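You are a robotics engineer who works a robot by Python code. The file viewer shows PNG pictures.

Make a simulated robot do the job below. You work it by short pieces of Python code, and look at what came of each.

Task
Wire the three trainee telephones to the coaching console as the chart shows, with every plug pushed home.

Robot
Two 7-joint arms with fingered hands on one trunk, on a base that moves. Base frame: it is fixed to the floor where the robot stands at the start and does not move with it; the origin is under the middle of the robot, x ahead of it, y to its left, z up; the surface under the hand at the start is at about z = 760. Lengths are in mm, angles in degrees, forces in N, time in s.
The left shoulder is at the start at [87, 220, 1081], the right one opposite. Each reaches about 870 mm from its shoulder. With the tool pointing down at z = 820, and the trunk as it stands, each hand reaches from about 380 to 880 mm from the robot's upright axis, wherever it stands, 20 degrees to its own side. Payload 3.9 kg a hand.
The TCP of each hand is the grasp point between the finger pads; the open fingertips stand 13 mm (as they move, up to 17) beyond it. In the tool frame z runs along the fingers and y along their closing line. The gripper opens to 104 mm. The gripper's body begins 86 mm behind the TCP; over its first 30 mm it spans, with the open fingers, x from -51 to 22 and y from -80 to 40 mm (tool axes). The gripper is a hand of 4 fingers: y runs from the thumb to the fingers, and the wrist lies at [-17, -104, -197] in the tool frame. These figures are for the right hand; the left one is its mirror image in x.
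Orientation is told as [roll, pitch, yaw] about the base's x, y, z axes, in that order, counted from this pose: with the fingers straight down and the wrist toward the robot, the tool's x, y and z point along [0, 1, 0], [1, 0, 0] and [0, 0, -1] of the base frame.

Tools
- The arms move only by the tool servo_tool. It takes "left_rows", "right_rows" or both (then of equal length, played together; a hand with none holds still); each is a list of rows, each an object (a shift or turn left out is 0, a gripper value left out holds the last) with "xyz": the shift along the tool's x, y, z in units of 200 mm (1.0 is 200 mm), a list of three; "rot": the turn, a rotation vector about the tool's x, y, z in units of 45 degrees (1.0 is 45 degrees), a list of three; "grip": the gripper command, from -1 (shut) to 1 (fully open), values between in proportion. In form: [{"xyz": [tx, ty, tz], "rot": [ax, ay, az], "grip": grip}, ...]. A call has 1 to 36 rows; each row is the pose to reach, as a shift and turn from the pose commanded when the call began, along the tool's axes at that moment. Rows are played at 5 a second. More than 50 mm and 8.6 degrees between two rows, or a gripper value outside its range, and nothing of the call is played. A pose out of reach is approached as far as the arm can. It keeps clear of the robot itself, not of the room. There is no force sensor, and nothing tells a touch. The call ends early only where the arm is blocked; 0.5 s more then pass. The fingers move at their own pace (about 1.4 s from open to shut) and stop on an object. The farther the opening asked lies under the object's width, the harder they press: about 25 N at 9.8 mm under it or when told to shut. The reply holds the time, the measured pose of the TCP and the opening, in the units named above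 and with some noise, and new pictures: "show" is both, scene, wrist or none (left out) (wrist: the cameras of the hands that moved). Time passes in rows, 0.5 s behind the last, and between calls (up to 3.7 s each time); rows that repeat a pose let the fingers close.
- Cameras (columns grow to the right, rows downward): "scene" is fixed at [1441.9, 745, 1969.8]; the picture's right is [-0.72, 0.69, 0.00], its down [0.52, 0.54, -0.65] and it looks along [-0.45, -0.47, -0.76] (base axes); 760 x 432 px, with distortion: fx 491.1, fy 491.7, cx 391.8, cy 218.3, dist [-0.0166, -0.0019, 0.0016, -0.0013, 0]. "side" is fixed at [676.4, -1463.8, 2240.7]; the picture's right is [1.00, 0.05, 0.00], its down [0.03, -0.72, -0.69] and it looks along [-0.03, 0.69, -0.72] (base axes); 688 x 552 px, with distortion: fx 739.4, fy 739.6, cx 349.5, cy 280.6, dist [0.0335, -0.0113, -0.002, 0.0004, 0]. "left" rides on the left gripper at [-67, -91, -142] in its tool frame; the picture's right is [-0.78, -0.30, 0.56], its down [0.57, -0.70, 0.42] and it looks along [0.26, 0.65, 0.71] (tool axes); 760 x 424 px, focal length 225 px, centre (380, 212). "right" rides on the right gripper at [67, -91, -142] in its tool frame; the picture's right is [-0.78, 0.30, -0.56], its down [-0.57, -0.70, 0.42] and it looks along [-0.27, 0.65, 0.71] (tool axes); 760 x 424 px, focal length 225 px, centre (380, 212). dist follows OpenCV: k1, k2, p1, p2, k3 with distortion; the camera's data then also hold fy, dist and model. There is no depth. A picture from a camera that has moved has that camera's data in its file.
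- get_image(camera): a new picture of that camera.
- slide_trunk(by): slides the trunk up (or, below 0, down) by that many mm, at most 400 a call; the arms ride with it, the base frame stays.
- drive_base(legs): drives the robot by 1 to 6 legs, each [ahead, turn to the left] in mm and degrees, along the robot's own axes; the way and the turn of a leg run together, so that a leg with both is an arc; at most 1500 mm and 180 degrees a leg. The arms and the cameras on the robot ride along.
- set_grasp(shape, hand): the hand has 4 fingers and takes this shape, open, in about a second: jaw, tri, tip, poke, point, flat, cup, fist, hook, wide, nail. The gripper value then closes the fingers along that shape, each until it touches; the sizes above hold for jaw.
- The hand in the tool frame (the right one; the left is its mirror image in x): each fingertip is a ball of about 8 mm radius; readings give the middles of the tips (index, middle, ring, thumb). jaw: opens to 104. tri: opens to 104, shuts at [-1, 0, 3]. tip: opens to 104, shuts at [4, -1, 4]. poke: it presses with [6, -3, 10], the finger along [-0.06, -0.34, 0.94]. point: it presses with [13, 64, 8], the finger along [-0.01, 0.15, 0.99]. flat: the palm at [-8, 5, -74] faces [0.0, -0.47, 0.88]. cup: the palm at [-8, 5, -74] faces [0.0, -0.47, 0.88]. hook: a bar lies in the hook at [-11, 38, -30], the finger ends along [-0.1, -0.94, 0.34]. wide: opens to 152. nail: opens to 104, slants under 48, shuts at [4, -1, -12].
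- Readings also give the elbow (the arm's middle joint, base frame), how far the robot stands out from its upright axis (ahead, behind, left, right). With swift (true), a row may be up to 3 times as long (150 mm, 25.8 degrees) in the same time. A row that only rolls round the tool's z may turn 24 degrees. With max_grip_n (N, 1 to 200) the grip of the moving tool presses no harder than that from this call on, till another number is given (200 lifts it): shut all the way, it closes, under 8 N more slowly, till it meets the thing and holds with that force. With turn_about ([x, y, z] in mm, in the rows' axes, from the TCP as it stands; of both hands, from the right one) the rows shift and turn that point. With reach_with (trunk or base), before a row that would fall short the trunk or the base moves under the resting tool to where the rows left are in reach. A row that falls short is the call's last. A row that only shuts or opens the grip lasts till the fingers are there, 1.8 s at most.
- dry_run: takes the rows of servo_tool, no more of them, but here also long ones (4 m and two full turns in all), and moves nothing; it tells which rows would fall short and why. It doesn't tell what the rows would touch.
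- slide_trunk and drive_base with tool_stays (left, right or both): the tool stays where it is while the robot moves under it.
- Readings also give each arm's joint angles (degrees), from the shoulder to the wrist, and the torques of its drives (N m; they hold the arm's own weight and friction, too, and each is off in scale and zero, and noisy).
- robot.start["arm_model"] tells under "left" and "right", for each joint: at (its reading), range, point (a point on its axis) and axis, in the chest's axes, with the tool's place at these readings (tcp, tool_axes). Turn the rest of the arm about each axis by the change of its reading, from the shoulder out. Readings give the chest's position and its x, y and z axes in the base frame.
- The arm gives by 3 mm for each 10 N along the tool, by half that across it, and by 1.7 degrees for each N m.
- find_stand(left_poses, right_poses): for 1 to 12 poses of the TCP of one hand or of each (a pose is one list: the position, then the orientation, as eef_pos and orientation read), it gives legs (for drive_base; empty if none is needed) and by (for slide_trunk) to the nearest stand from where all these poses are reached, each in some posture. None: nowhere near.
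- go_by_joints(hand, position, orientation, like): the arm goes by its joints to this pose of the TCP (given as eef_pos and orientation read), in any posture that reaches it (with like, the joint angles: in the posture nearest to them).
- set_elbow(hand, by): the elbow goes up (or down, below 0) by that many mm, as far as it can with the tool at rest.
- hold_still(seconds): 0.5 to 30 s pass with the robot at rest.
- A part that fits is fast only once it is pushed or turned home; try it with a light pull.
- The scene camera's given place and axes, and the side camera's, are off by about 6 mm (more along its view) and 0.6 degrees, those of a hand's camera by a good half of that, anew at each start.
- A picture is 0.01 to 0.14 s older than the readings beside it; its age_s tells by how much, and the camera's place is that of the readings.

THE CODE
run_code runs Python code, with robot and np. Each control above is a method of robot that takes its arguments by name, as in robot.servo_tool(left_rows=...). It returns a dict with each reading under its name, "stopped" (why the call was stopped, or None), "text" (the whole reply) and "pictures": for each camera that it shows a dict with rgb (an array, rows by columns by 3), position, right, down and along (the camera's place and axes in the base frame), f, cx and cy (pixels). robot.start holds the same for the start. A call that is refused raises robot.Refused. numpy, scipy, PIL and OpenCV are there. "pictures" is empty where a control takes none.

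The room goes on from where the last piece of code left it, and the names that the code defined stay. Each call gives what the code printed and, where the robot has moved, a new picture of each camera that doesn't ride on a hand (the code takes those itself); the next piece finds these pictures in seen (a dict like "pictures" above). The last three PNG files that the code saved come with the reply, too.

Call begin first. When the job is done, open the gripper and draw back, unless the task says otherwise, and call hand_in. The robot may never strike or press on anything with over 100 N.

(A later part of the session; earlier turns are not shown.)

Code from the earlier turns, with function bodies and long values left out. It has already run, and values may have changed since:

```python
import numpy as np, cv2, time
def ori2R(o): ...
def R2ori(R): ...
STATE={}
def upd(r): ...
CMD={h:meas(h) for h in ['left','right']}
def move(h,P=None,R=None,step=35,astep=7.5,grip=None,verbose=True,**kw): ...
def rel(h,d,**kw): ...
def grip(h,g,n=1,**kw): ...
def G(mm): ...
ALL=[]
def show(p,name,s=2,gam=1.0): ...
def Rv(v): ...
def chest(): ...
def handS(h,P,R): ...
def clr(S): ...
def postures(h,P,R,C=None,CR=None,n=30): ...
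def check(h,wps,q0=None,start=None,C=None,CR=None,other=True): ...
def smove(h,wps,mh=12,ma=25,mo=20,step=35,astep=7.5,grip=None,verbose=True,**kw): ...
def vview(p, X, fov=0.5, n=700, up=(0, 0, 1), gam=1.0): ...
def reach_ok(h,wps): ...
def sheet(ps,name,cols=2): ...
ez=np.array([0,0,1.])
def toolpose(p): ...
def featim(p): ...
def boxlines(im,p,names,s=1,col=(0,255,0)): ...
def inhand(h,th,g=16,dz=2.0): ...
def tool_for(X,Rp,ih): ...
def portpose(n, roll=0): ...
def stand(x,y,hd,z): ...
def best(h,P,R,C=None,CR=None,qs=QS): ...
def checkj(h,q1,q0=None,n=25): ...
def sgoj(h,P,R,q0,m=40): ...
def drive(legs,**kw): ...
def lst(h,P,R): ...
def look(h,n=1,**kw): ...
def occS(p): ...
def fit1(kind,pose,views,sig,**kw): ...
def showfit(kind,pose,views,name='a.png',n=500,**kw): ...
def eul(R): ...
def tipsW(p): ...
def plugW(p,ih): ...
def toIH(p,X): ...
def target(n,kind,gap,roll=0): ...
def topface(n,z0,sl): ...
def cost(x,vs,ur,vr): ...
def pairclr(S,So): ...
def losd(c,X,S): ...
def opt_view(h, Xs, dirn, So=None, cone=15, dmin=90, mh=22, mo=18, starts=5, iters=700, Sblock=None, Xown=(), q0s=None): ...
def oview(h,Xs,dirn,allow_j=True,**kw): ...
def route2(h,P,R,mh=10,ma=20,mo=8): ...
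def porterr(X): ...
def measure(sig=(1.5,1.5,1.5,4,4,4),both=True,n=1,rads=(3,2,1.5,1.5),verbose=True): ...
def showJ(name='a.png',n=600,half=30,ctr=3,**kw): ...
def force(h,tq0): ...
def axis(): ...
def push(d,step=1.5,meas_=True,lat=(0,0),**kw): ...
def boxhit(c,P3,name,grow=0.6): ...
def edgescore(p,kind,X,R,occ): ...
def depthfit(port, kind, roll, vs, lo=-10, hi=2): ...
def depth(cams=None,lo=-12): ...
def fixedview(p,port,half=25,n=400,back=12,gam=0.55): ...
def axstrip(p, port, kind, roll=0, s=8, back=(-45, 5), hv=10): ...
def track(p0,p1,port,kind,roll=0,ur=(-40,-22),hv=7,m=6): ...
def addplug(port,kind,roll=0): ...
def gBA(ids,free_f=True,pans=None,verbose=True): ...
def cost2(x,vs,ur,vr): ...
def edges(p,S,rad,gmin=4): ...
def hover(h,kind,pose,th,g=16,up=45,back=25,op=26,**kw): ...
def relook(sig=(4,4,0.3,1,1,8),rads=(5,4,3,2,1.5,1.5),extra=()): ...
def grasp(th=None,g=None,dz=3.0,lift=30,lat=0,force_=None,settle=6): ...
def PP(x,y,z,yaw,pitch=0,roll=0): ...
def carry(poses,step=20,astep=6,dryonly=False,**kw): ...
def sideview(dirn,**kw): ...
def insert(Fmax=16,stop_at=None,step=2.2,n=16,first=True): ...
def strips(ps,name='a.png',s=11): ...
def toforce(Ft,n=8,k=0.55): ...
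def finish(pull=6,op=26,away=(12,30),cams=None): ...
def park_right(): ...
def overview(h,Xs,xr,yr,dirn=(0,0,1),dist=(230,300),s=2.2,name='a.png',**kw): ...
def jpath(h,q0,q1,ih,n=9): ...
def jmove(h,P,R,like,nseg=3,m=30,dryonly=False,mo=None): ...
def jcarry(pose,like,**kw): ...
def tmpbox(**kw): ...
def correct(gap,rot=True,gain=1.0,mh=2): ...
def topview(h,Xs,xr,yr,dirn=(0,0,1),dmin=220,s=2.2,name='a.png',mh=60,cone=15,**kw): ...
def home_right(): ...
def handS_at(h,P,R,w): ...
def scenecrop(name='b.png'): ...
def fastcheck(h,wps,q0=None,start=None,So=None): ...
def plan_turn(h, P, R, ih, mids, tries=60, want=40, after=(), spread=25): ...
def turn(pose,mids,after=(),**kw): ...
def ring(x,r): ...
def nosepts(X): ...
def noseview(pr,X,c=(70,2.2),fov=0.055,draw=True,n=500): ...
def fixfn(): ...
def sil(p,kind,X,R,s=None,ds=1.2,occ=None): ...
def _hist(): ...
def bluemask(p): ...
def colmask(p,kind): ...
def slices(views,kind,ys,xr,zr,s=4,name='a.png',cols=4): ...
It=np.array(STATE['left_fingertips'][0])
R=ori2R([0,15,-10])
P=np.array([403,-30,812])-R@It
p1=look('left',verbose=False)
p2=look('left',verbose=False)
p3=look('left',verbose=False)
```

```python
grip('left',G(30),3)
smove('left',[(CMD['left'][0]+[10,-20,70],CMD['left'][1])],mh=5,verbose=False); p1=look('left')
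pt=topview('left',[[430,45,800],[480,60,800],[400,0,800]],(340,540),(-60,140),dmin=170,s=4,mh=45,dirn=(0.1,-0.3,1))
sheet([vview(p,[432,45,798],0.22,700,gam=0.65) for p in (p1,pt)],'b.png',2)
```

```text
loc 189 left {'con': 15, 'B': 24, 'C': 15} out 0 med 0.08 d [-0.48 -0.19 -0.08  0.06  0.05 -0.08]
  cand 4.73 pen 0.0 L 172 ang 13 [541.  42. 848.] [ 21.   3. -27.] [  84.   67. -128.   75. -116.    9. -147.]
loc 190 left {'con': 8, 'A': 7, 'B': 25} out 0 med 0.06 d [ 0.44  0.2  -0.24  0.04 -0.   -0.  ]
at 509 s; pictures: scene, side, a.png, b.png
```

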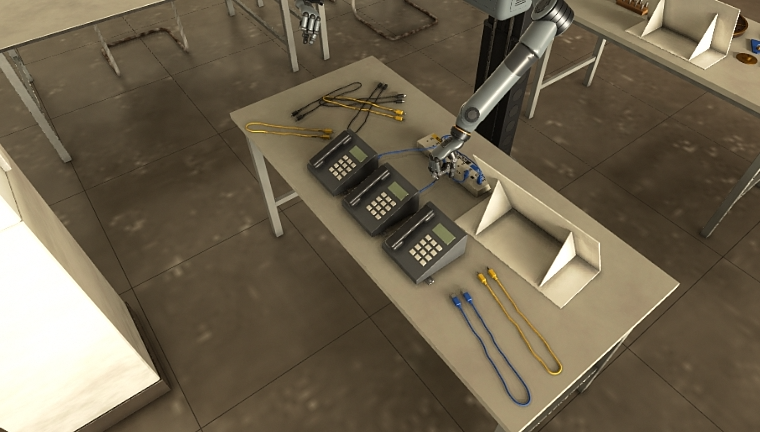

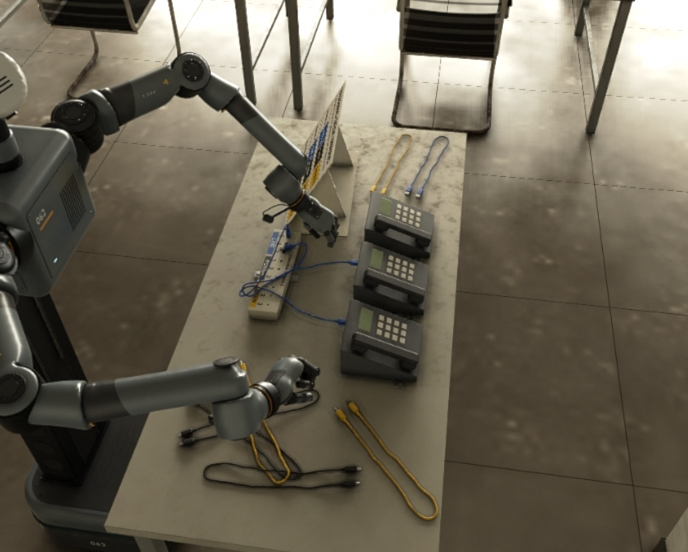

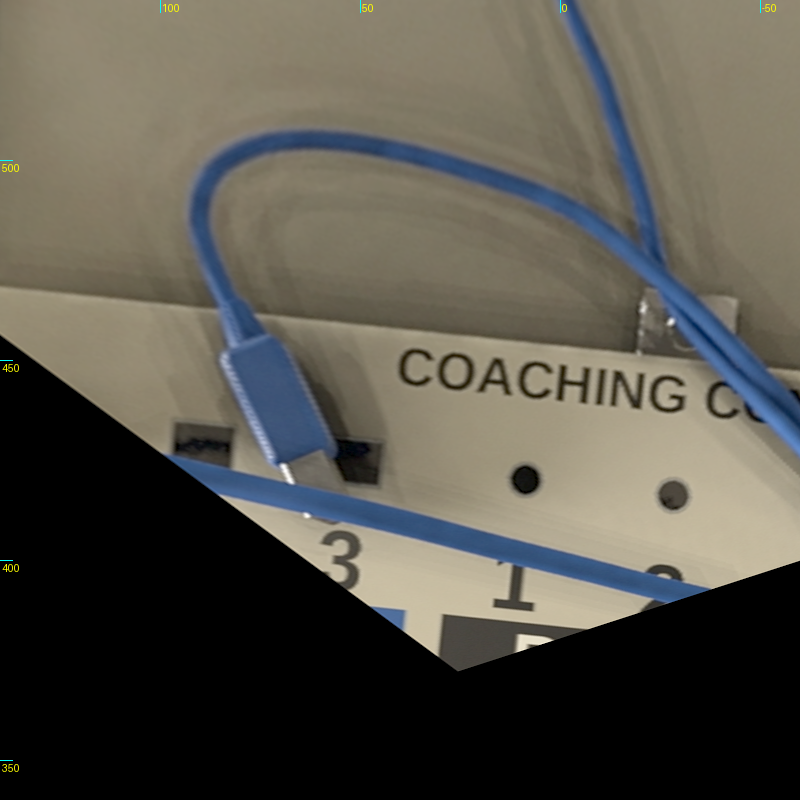

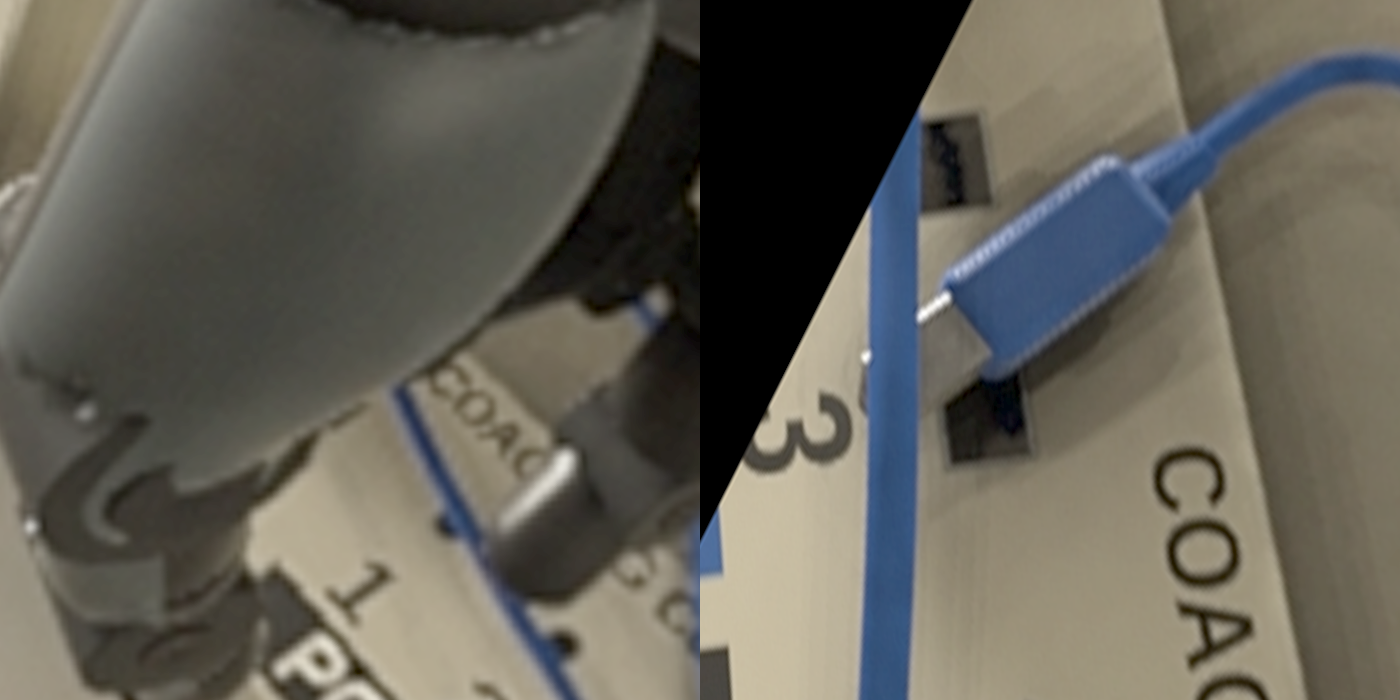

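```python
Xc=fit1('LINE',(np.array([424,51,792.7+5.65]),Rv([0,0,-152])),[pt],(4,4,0.3,2,2,8),rads=(6,5,4,3,2,1.5)); print(Xc[0],eul(Xc[1])); showfit('LINE',Xc,[pt],'b.png',n=600,half=35)
yaw=np.degrees(np.arctan2(Xc[1][1,0],Xc[1][0,0])); pose=(Xc[0],Rv([0,0,yaw])); C,CR=chest()
for h in ('left','right'):
  for th in (33,25):
    ih=inhand(h,th,16,3); P,R=tool_for(*pose,ih); P2,R2=tool_for(*portpose('LINE3',0),ih)
    print(h,th,'hand clr pick',clr(handS(h,P,R)),'port',clr(handS(h,P2,R2)),R2ori(R).round(),R2ori(R2).round())
    if th==33:
      for (bx,by,bh) in ((-100,-302,-6),(27,-317,-6),(40,-150,-6),(55,0,-6),(0,0,-6)):
        C2=np.array([bx,by,C[2]]); o1=postures(h,P,R,C2,Rv([0,0,bh]),n=12); o2=postures(h,P2,R2,C2,Rv([0,0,bh]),n=12)
        print('   ',bx,by,[(round(o[0][0]),o[0][1],round(o[0][2]),o[0][3].round().tolist()) if o else None for o in (o1,o2)])
```

```text
fit LINE [(190, 68, 204)] dx [ 0.97  2.93  0.01  0.34 -1.41  2.1 ] sd [0.13 0.12 0.29 1.33 1.23 0.44] {}
[424.74  47.58 798.66] [   0.31   -1.42 -149.9 ]
left 33 hand clr pick (-25.8, 33, 'chart') port (8.0, 0, 'console') [-32.   8. -45.] [ 56. -15. -88.]
    -100 -302 [(41, 28.3, 243, [34.0, 55.0, -40.0, 45.0, 116.0, -74.0, -52.0]), (57, 121.1, 284, [-3.0, 74.0, -52.0, 87.0, 32.0, 41.0, -36.0])]
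    27 -317 [(48, 29.6, 277, [-2.0, 68.0, -19.0, 82.0, 114.0, -67.0, -45.0]), (40, 129.2, 266, [13.0, 91.0, -93.0, 104.0, 59.0, 59.0, -63.0])]
    40 -150 [(33, 27.6, 213, [-8.0, 45.0, -10.0, 84.0, -91.0, 68.0, 139.0]), (41, 125.4, 153, [28.0, 80.0, -101.0, 103.0, -109.0, -51.0, 110.0])]
    55 0 [(29, 18.8, 189, [9.0, 55.0, -48.0, 115.0, 70.0, -43.0, 10.0]), (37, 113.4, 27, [-6.0, 57.0, -60.0, 107.0, -110.0, -25.0, 86.0])]
    0 0 [(19, 23.8, 135, [4.0, 27.0, -15.0, 83.0, -112.0, 69.0, 153.0]), (42, 115.7, 78, [17.0, 60.0, -80.0, 102.0, -94.0, -34.0, 86.0])]
left 25 hand clr pick (-7.4, 33, 'chart') port (4.1, 37, 'table') [-24.   5. -44.] [ 64. -16. -90.]
right 33 hand clr pick (-2.2, 4, 'bLINE1') port (7.9, 0, 'console') [ 32.   7. 106.] [-56. -14.  77.]
    -100 -302 [None, None]
    27 -317 [None, None]
    40 -150 [None, (28, 105.4, 12, [25.0, 5.0, -96.0, 74.0, -61.0, -52.0, 49.0])]
    55 0 [(31, 103.4, 158, [63.0, 8.0, -84.0, 60.0, 113.0, -71.0, -47.0]), (39, 110.8, 13, [36.0, 31.0, -108.0, 97.0, -62.0, -60.0, 62.0])]
    0 0 [None, (41, 112.2, 68, [40.0, 31.0, -106.0, 93.0, -59.0, -54.0, 65.0])]
right 25 hand clr pick (-3.3, 4, 'bLINE1') port (4.4, 37, 'table') [ 25.   5. 105.] [-64. -15.  79.]
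at 509 s; pictures: b.png
```

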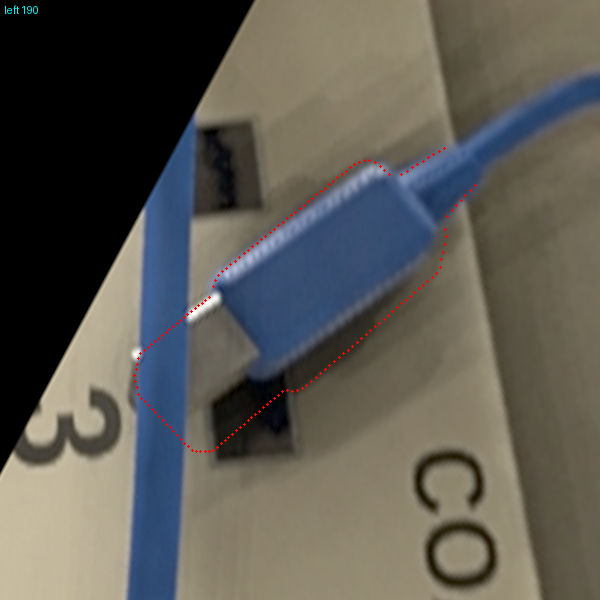

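```python
R=ori2R([0,10,-12]); smove('left',[(np.array([400,-10,905.]),R)],mh=15,verbose=False)
upd(robot.set_grasp(shape='jaw',hand='left')); grip('left',G(45),2); p1=look('left'); print(STATE['left_fingertips'],STATE['left_finger_gap'])
slices([ALL[189],ALL[190],p1],'LINE',[40,20,0,-20],(360,450),(785,875)); show(p1,'b.png',1.5,gam=0.7)
```

```text
loc 191 left {'con': 23, 'B': 23, 'C': 22} out 0 med 0.09 d [-0.09 -0.2   0.22  0.09 -0.05  0.05]
[[-10.2, 29.2, 4.1], [10.9, 31.1, 3.4], [31.5, 31.2, 0.0], [-0.3, -31.6, 2.7]] 44.8
at 514 s; pictures: scene, side, a.png, b.png
```

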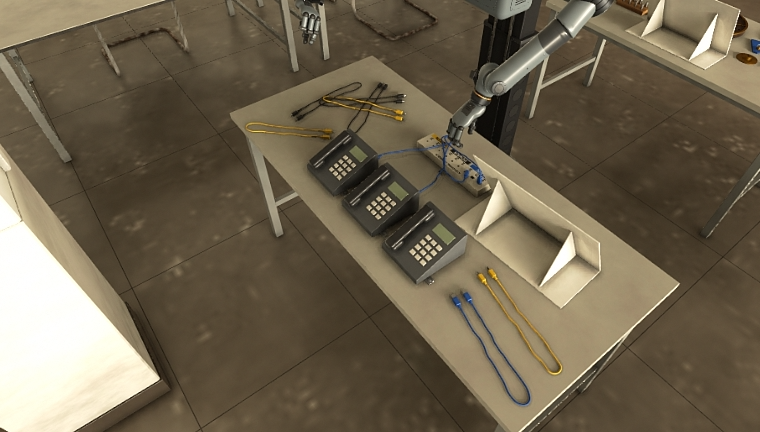

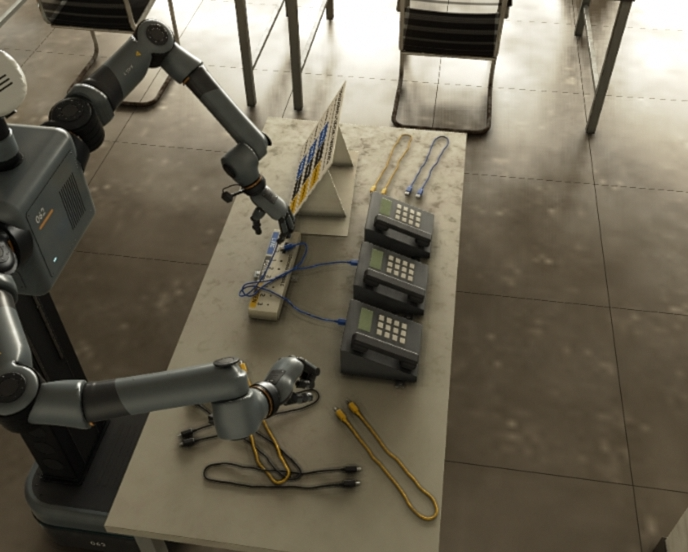

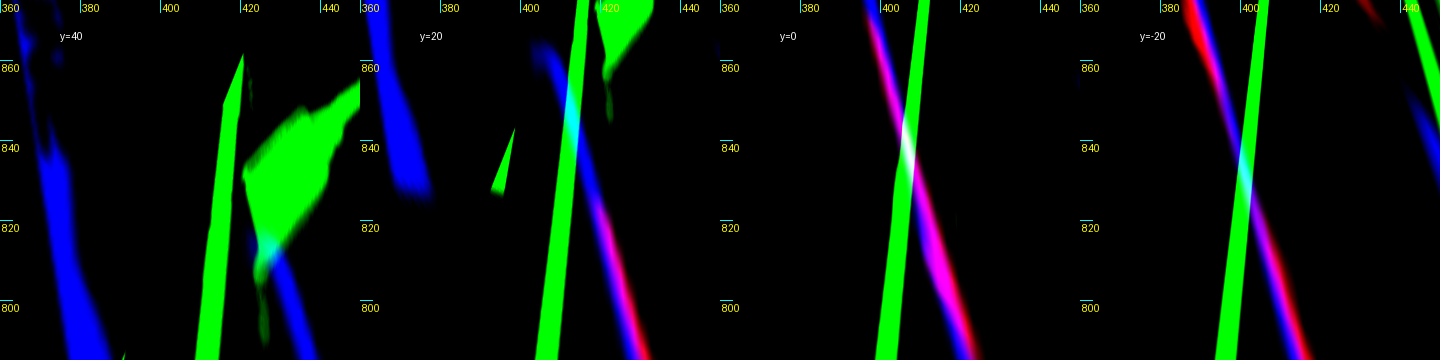

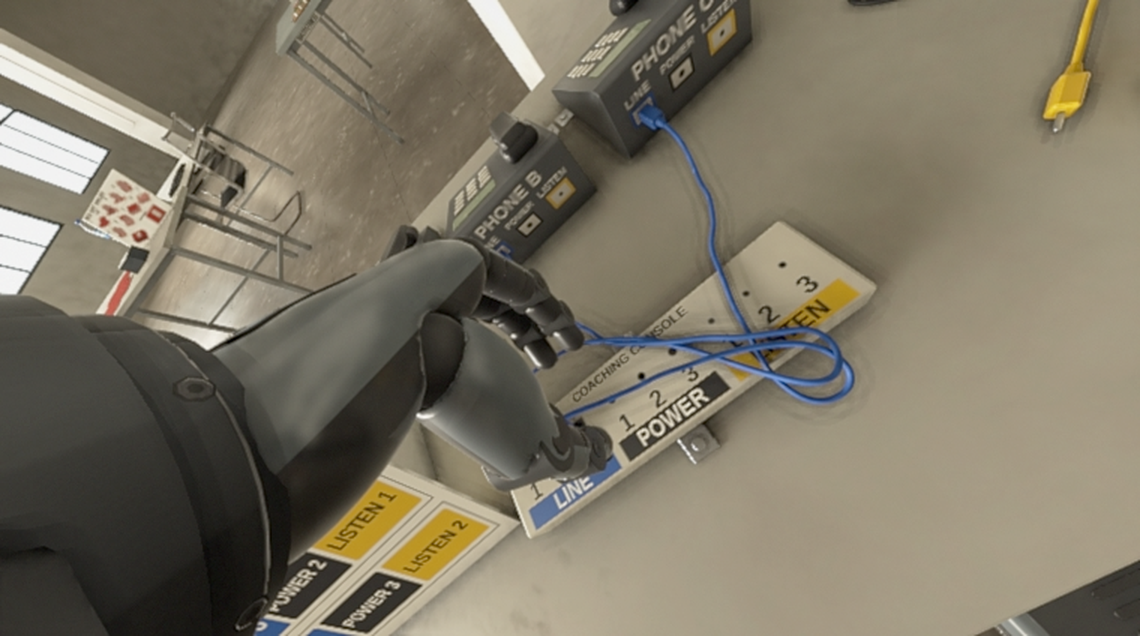

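```python
R=ori2R([0,10,-15]); move('left',np.array([401,-12,826.]),R,step=10,verbose=False); p1=look('left',verbose=False)
print(grip('left',G(1),3),STATE['left_fingertips']); p2=look('left',verbose=False)
rel('left',[-45,15,5],step=8,verbose=False); p3=look('left',verbose=False)
sheet([vview(p,toolpose(p)[0],0.45,600,gam=0.65) for p in (p1,p2,p3)],'a.png',3); scenecrop()
```

```text
0.1 [[-6.4, 3.1, 4.0], [10.6, -0.8, 4.3], [29.0, 0.9, 1.0], [0.3, -4.5, 3.2]]
at 522 s; pictures: scene, side, a.png, b.png
```

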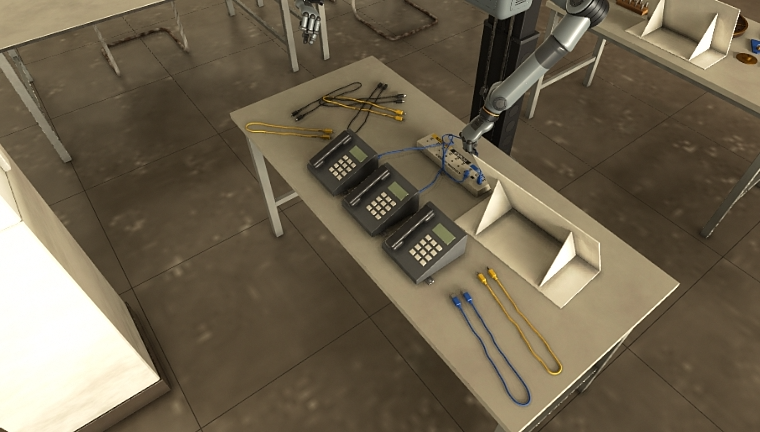

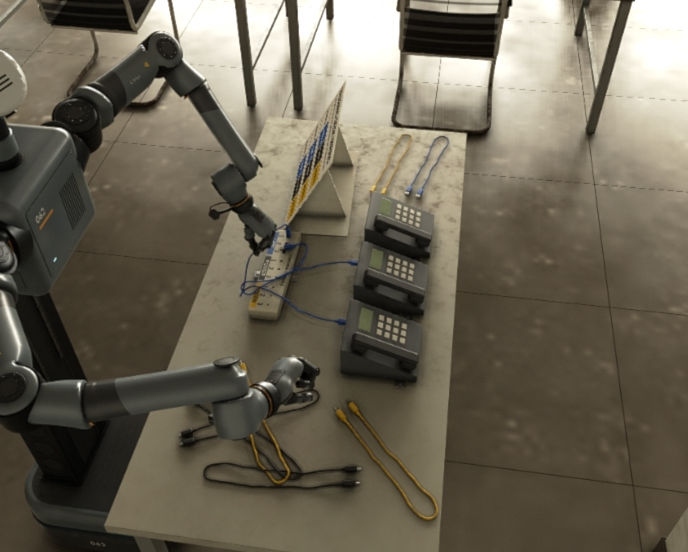

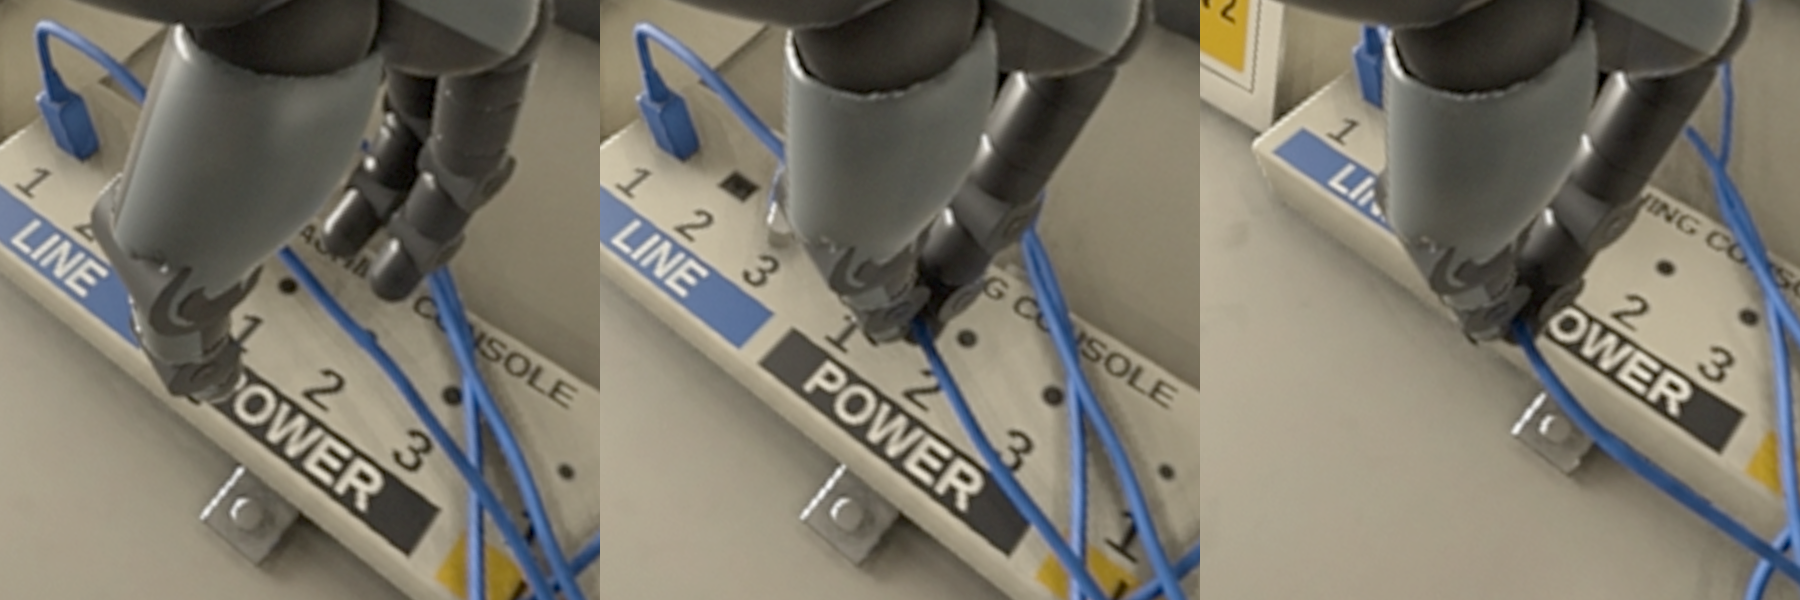

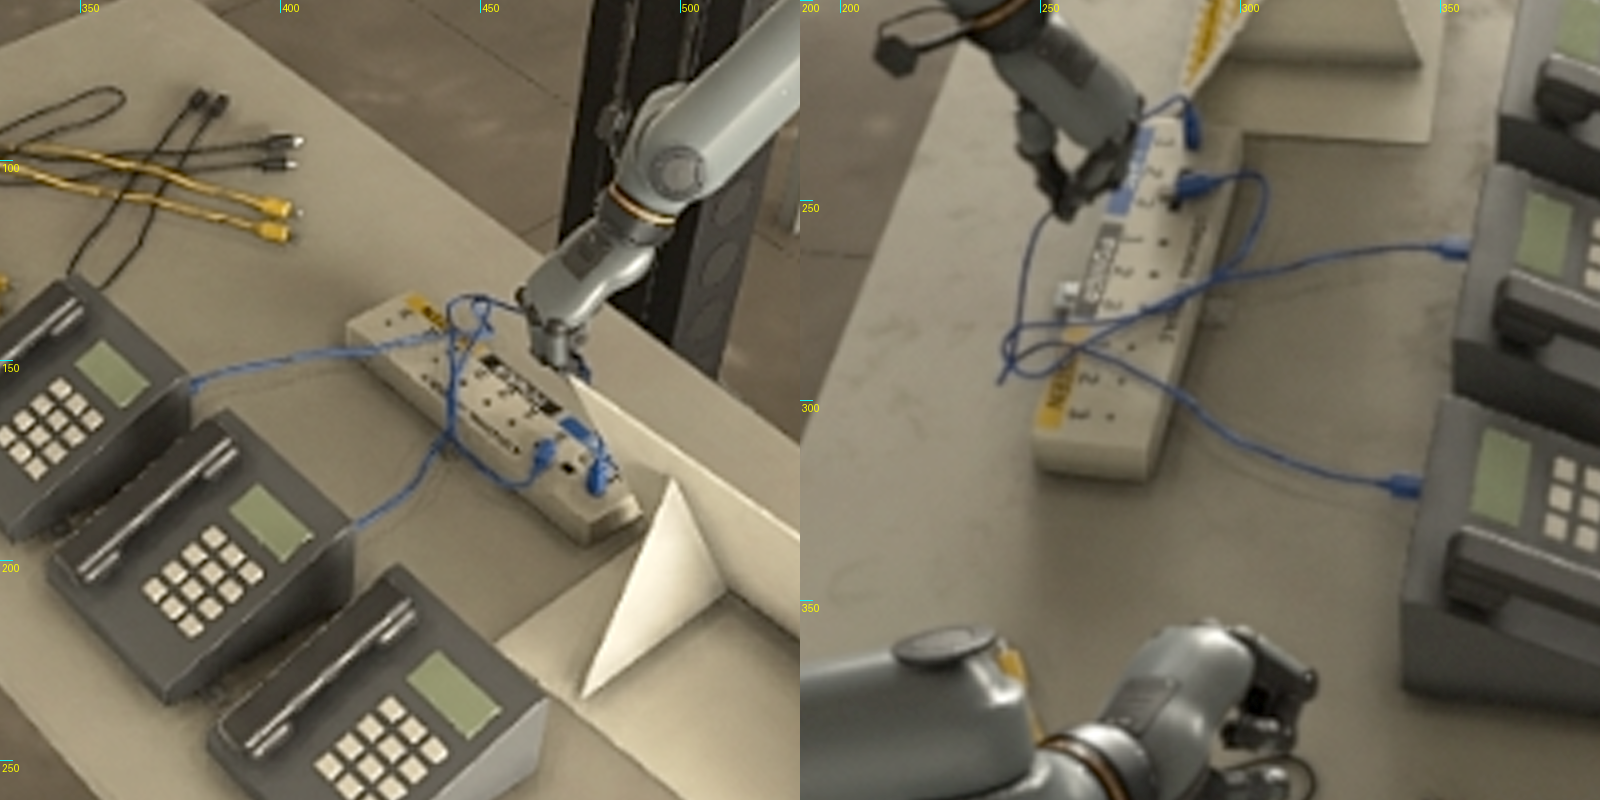

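```python
tq0=np.array(STATE['left_joint torques'])
move('left',np.array([332,35,810.]),step=8,verbose=False); print(force('left',tq0).round(1))
move('left',np.array([325,40,781.]),step=8,verbose=False); print(force('left',tq0).round(1)); upd(robot.hold_still(seconds=1.5)); scenecrop('a.png')
grip('left',G(30),3); rel('left',[0,0,110],step=15,verbose=False); scenecrop('b.png')
```

```text
[-2.8  2.   4.2]
[-7.3  2.2 10.7]
at 530 s; pictures: scene, side, a.png, b.png
```

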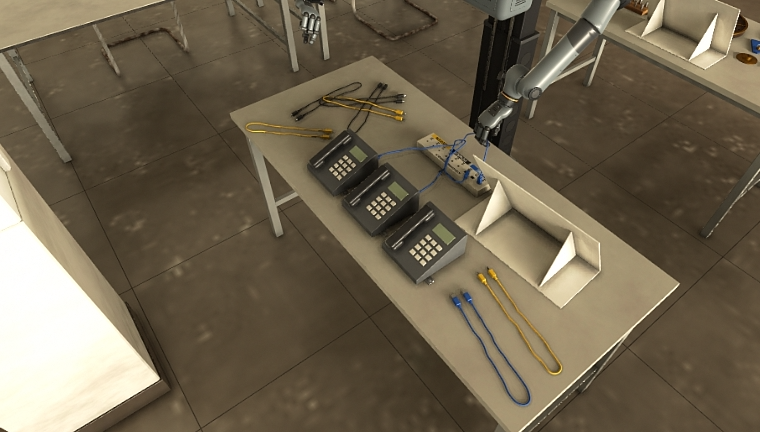

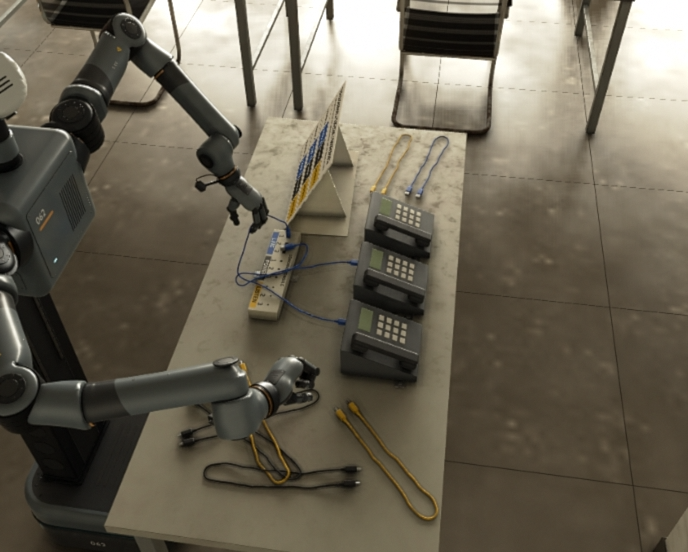

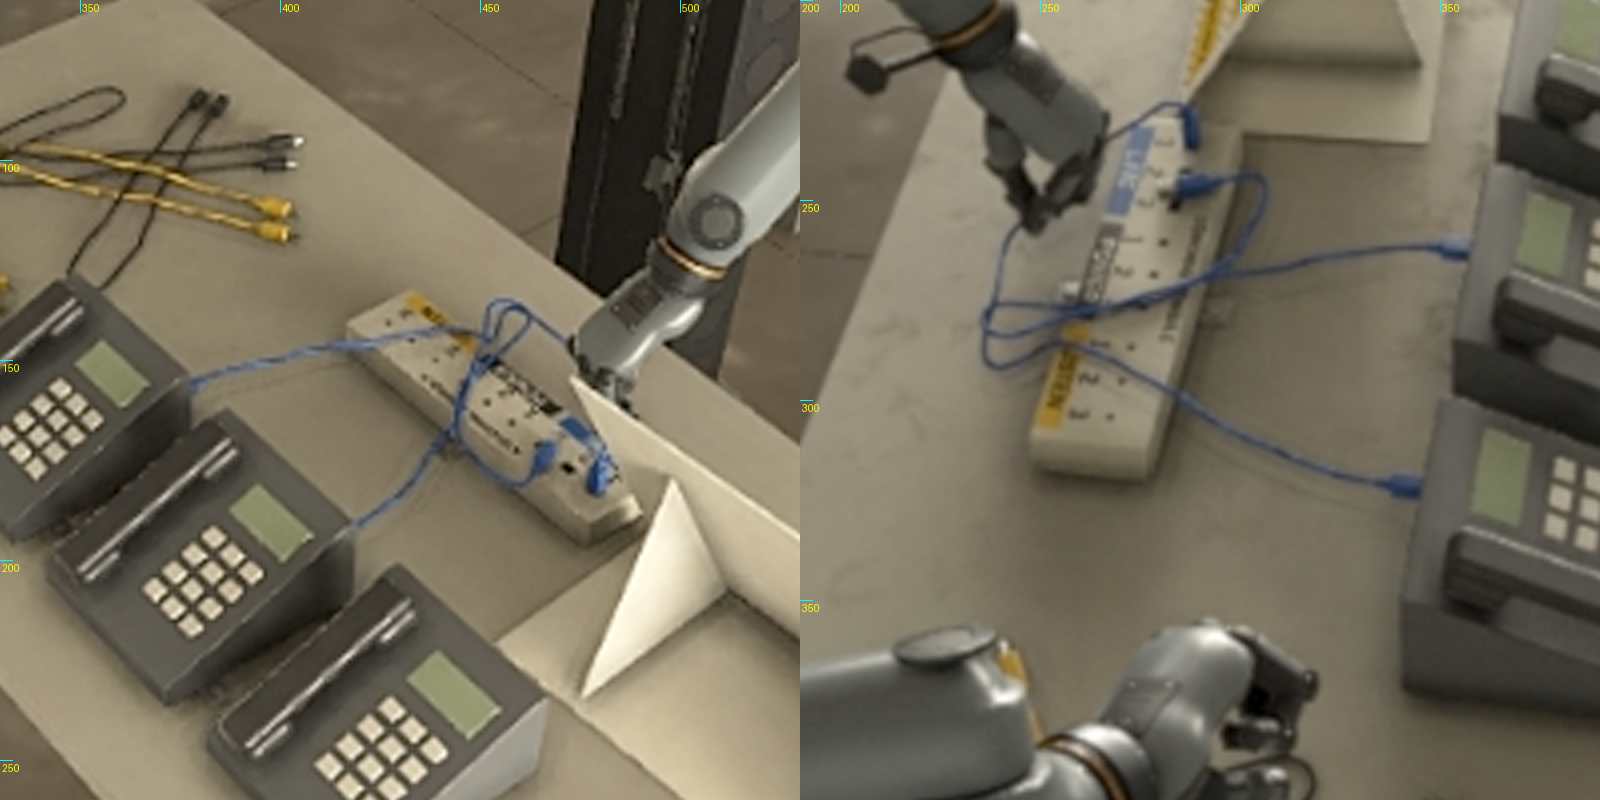

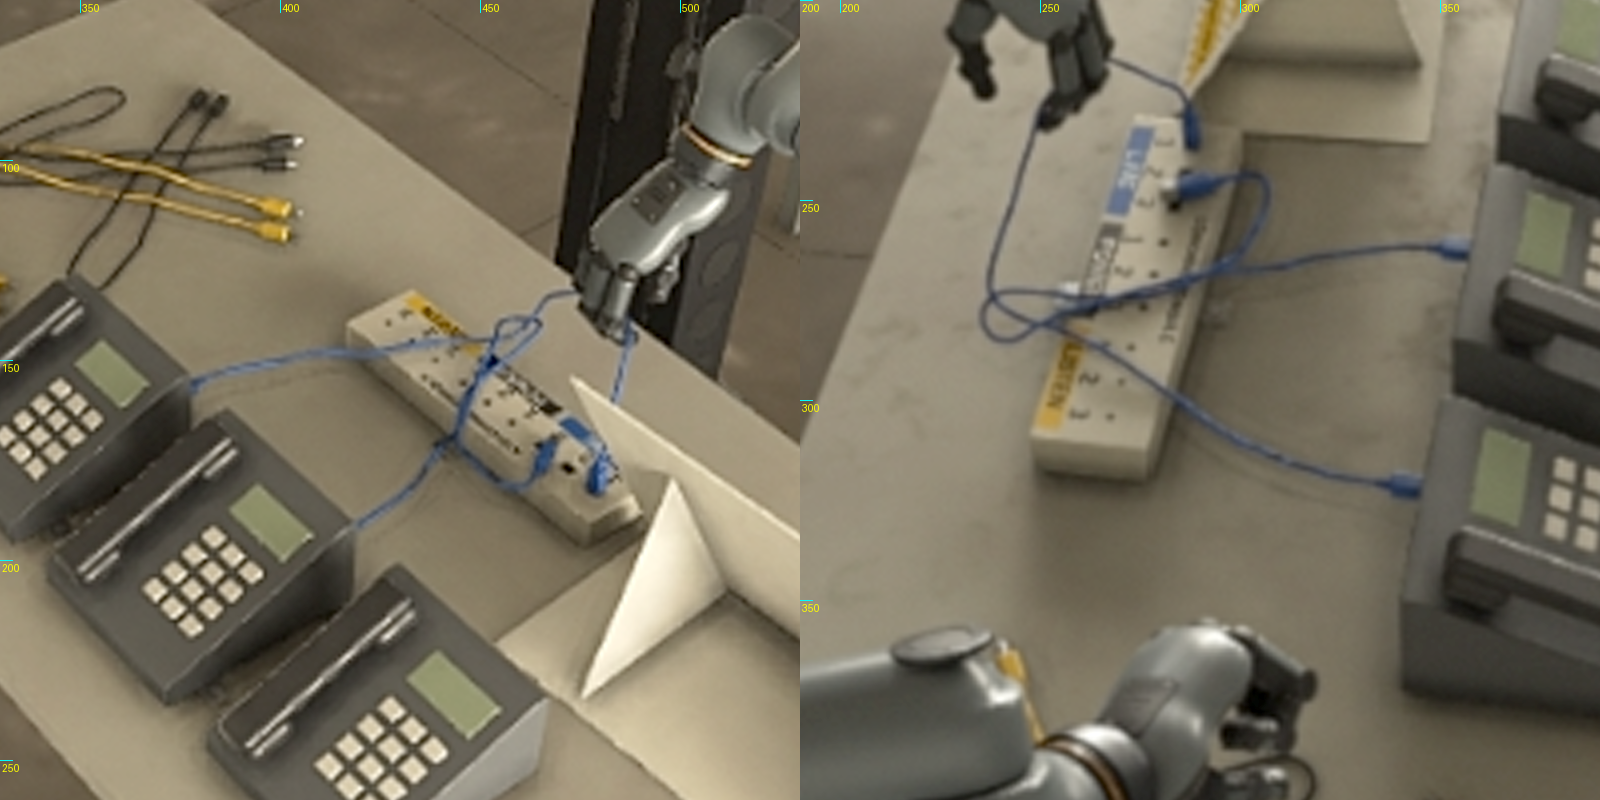

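```python
R2=ori2R([0,-12,-15]); print(check('left',[(np.array([275,35,800.]),R2)]))
move('left',np.array([325,40,830.]),step=12,verbose=False)
move('left',np.array([275,40,795.]),R2,step=10,verbose=False,grip=1); upd(robot.hold_still(seconds=1.0)); scenecrop('a.png')
rel('left',[0,0,60],step=10,verbose=False); upd(robot.hold_still(seconds=1.0)); scenecrop('b.png')
```

```text
{'hand': (25.2, 8, 'table'), 'arm': (196.0, 9, 'table'), 'marg': 2, 'ikerr': np.float64(0.3), 'other': 539, 'self': 172, 'q': array([ -42.,   75.,   -5.,  113., -162.,    6., -134.])}
at 539 s; pictures: scene, side, a.png, b.png
```

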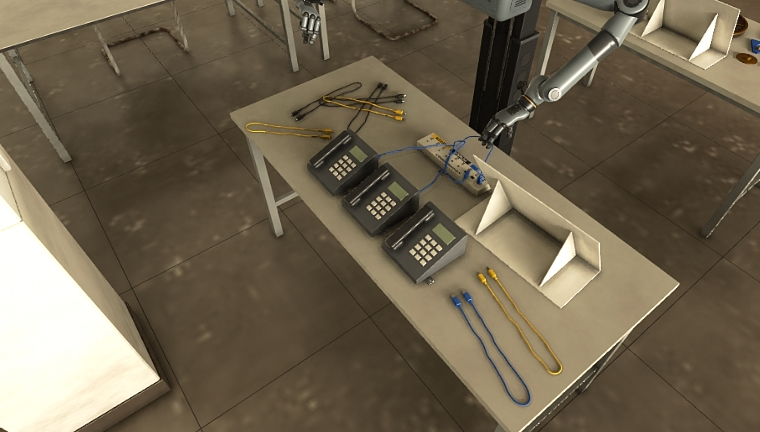

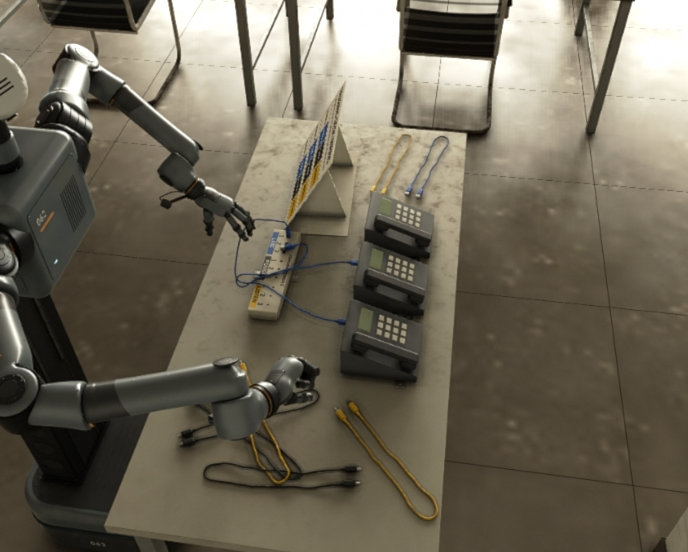

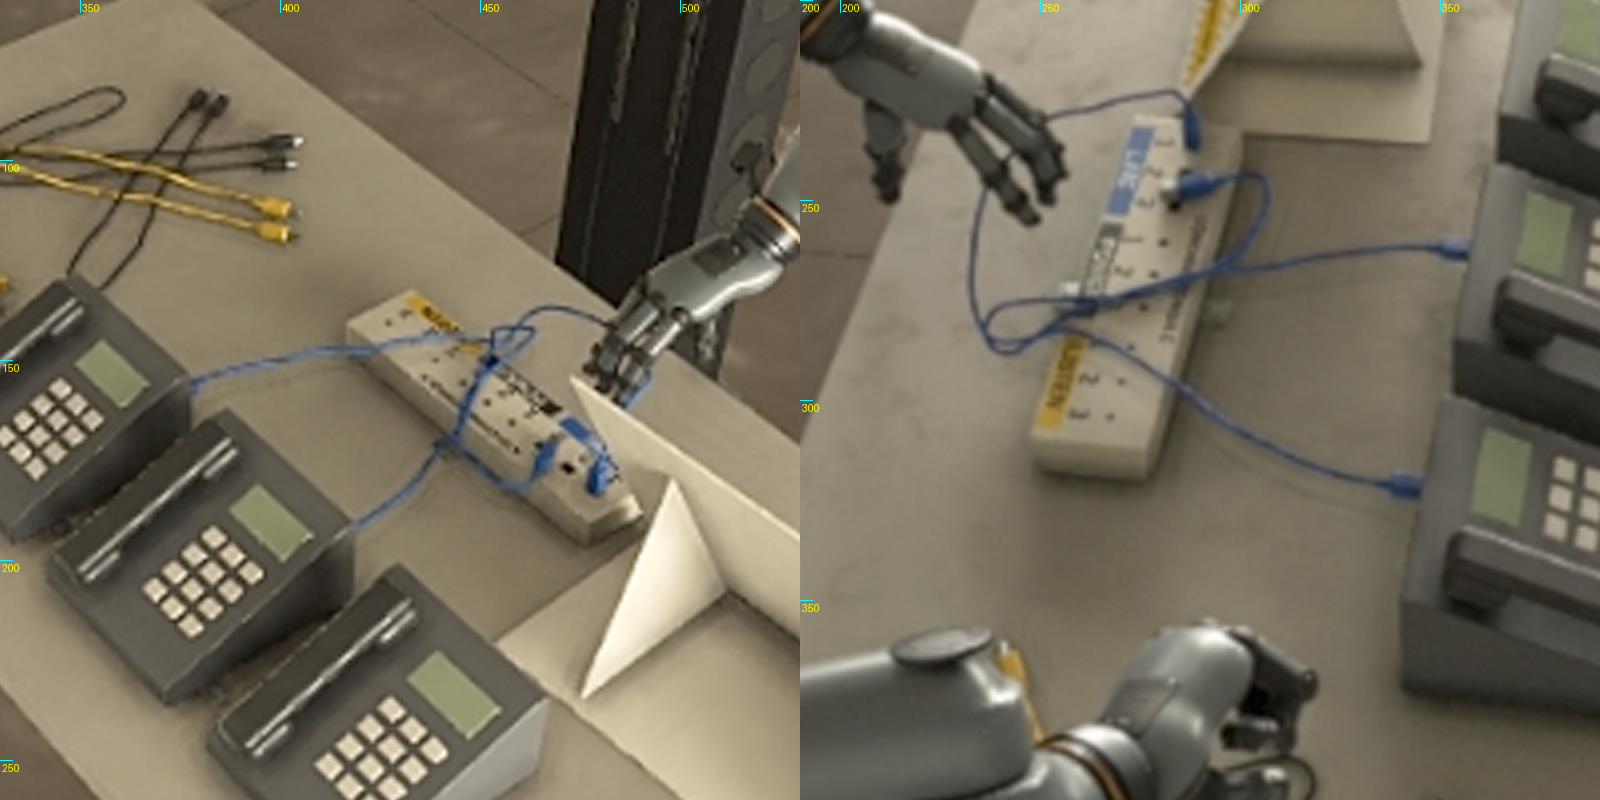

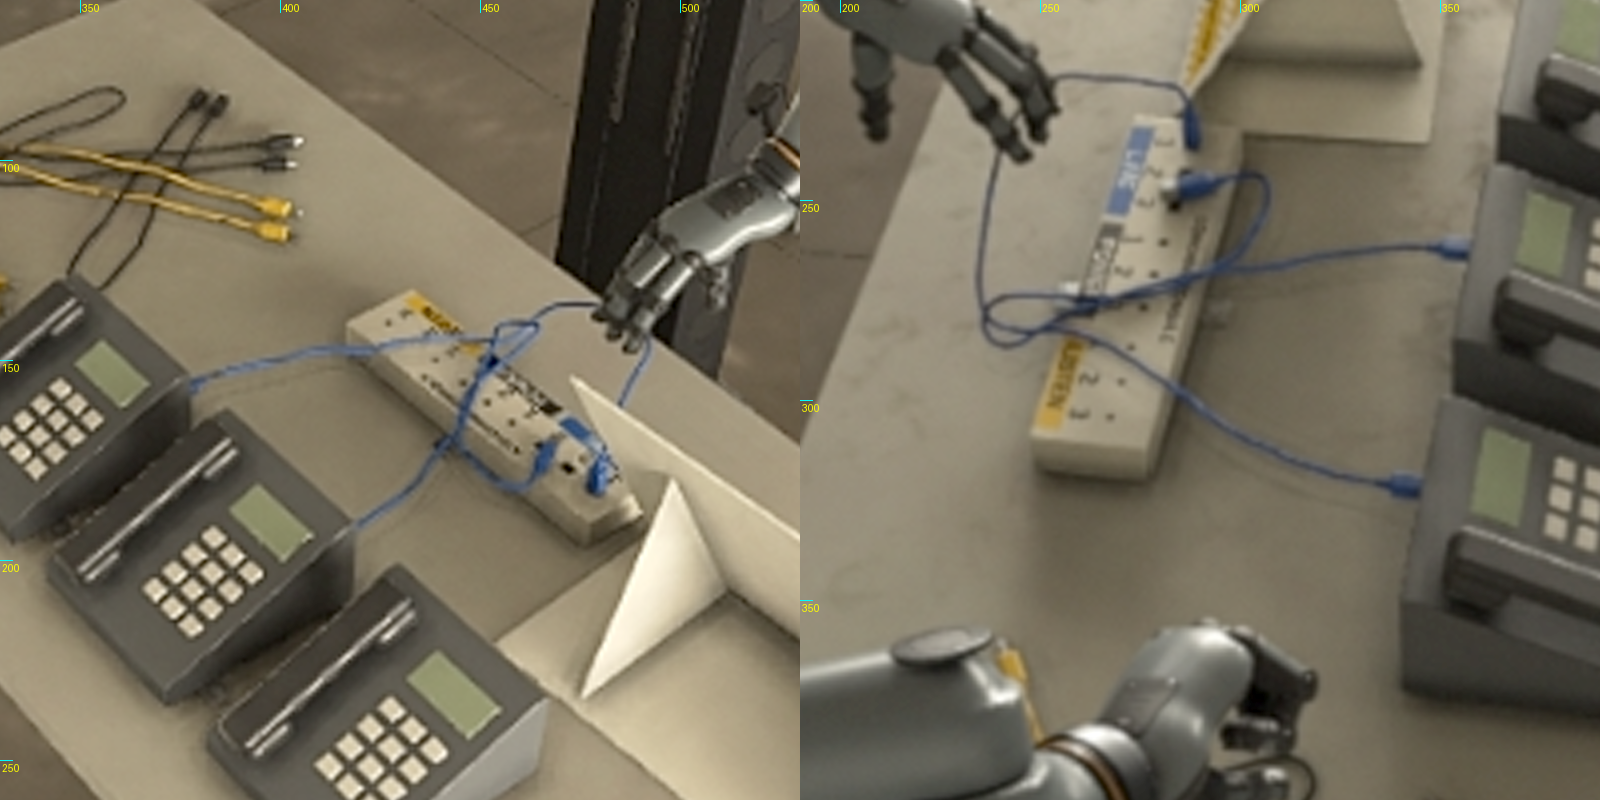

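```python
move('left',np.array([320,10,870.]),step=8,verbose=False); move('left',np.array([350,-10,900.]),ori2R([0,0,-15]),step=10,verbose=False); upd(robot.hold_still(seconds=1.0)); scenecrop('a.png')
p=look('left'); show(p,'b.png',1.5,gam=0.7)
```

```text
loc 195 left {'con': 19, 'B': 21, 'C': 26} out 0 med 0.12 d [-0.05  0.09 -0.36  0.04  0.   -0.01]
at 544 s; pictures: scene, side, a.png, b.png
```

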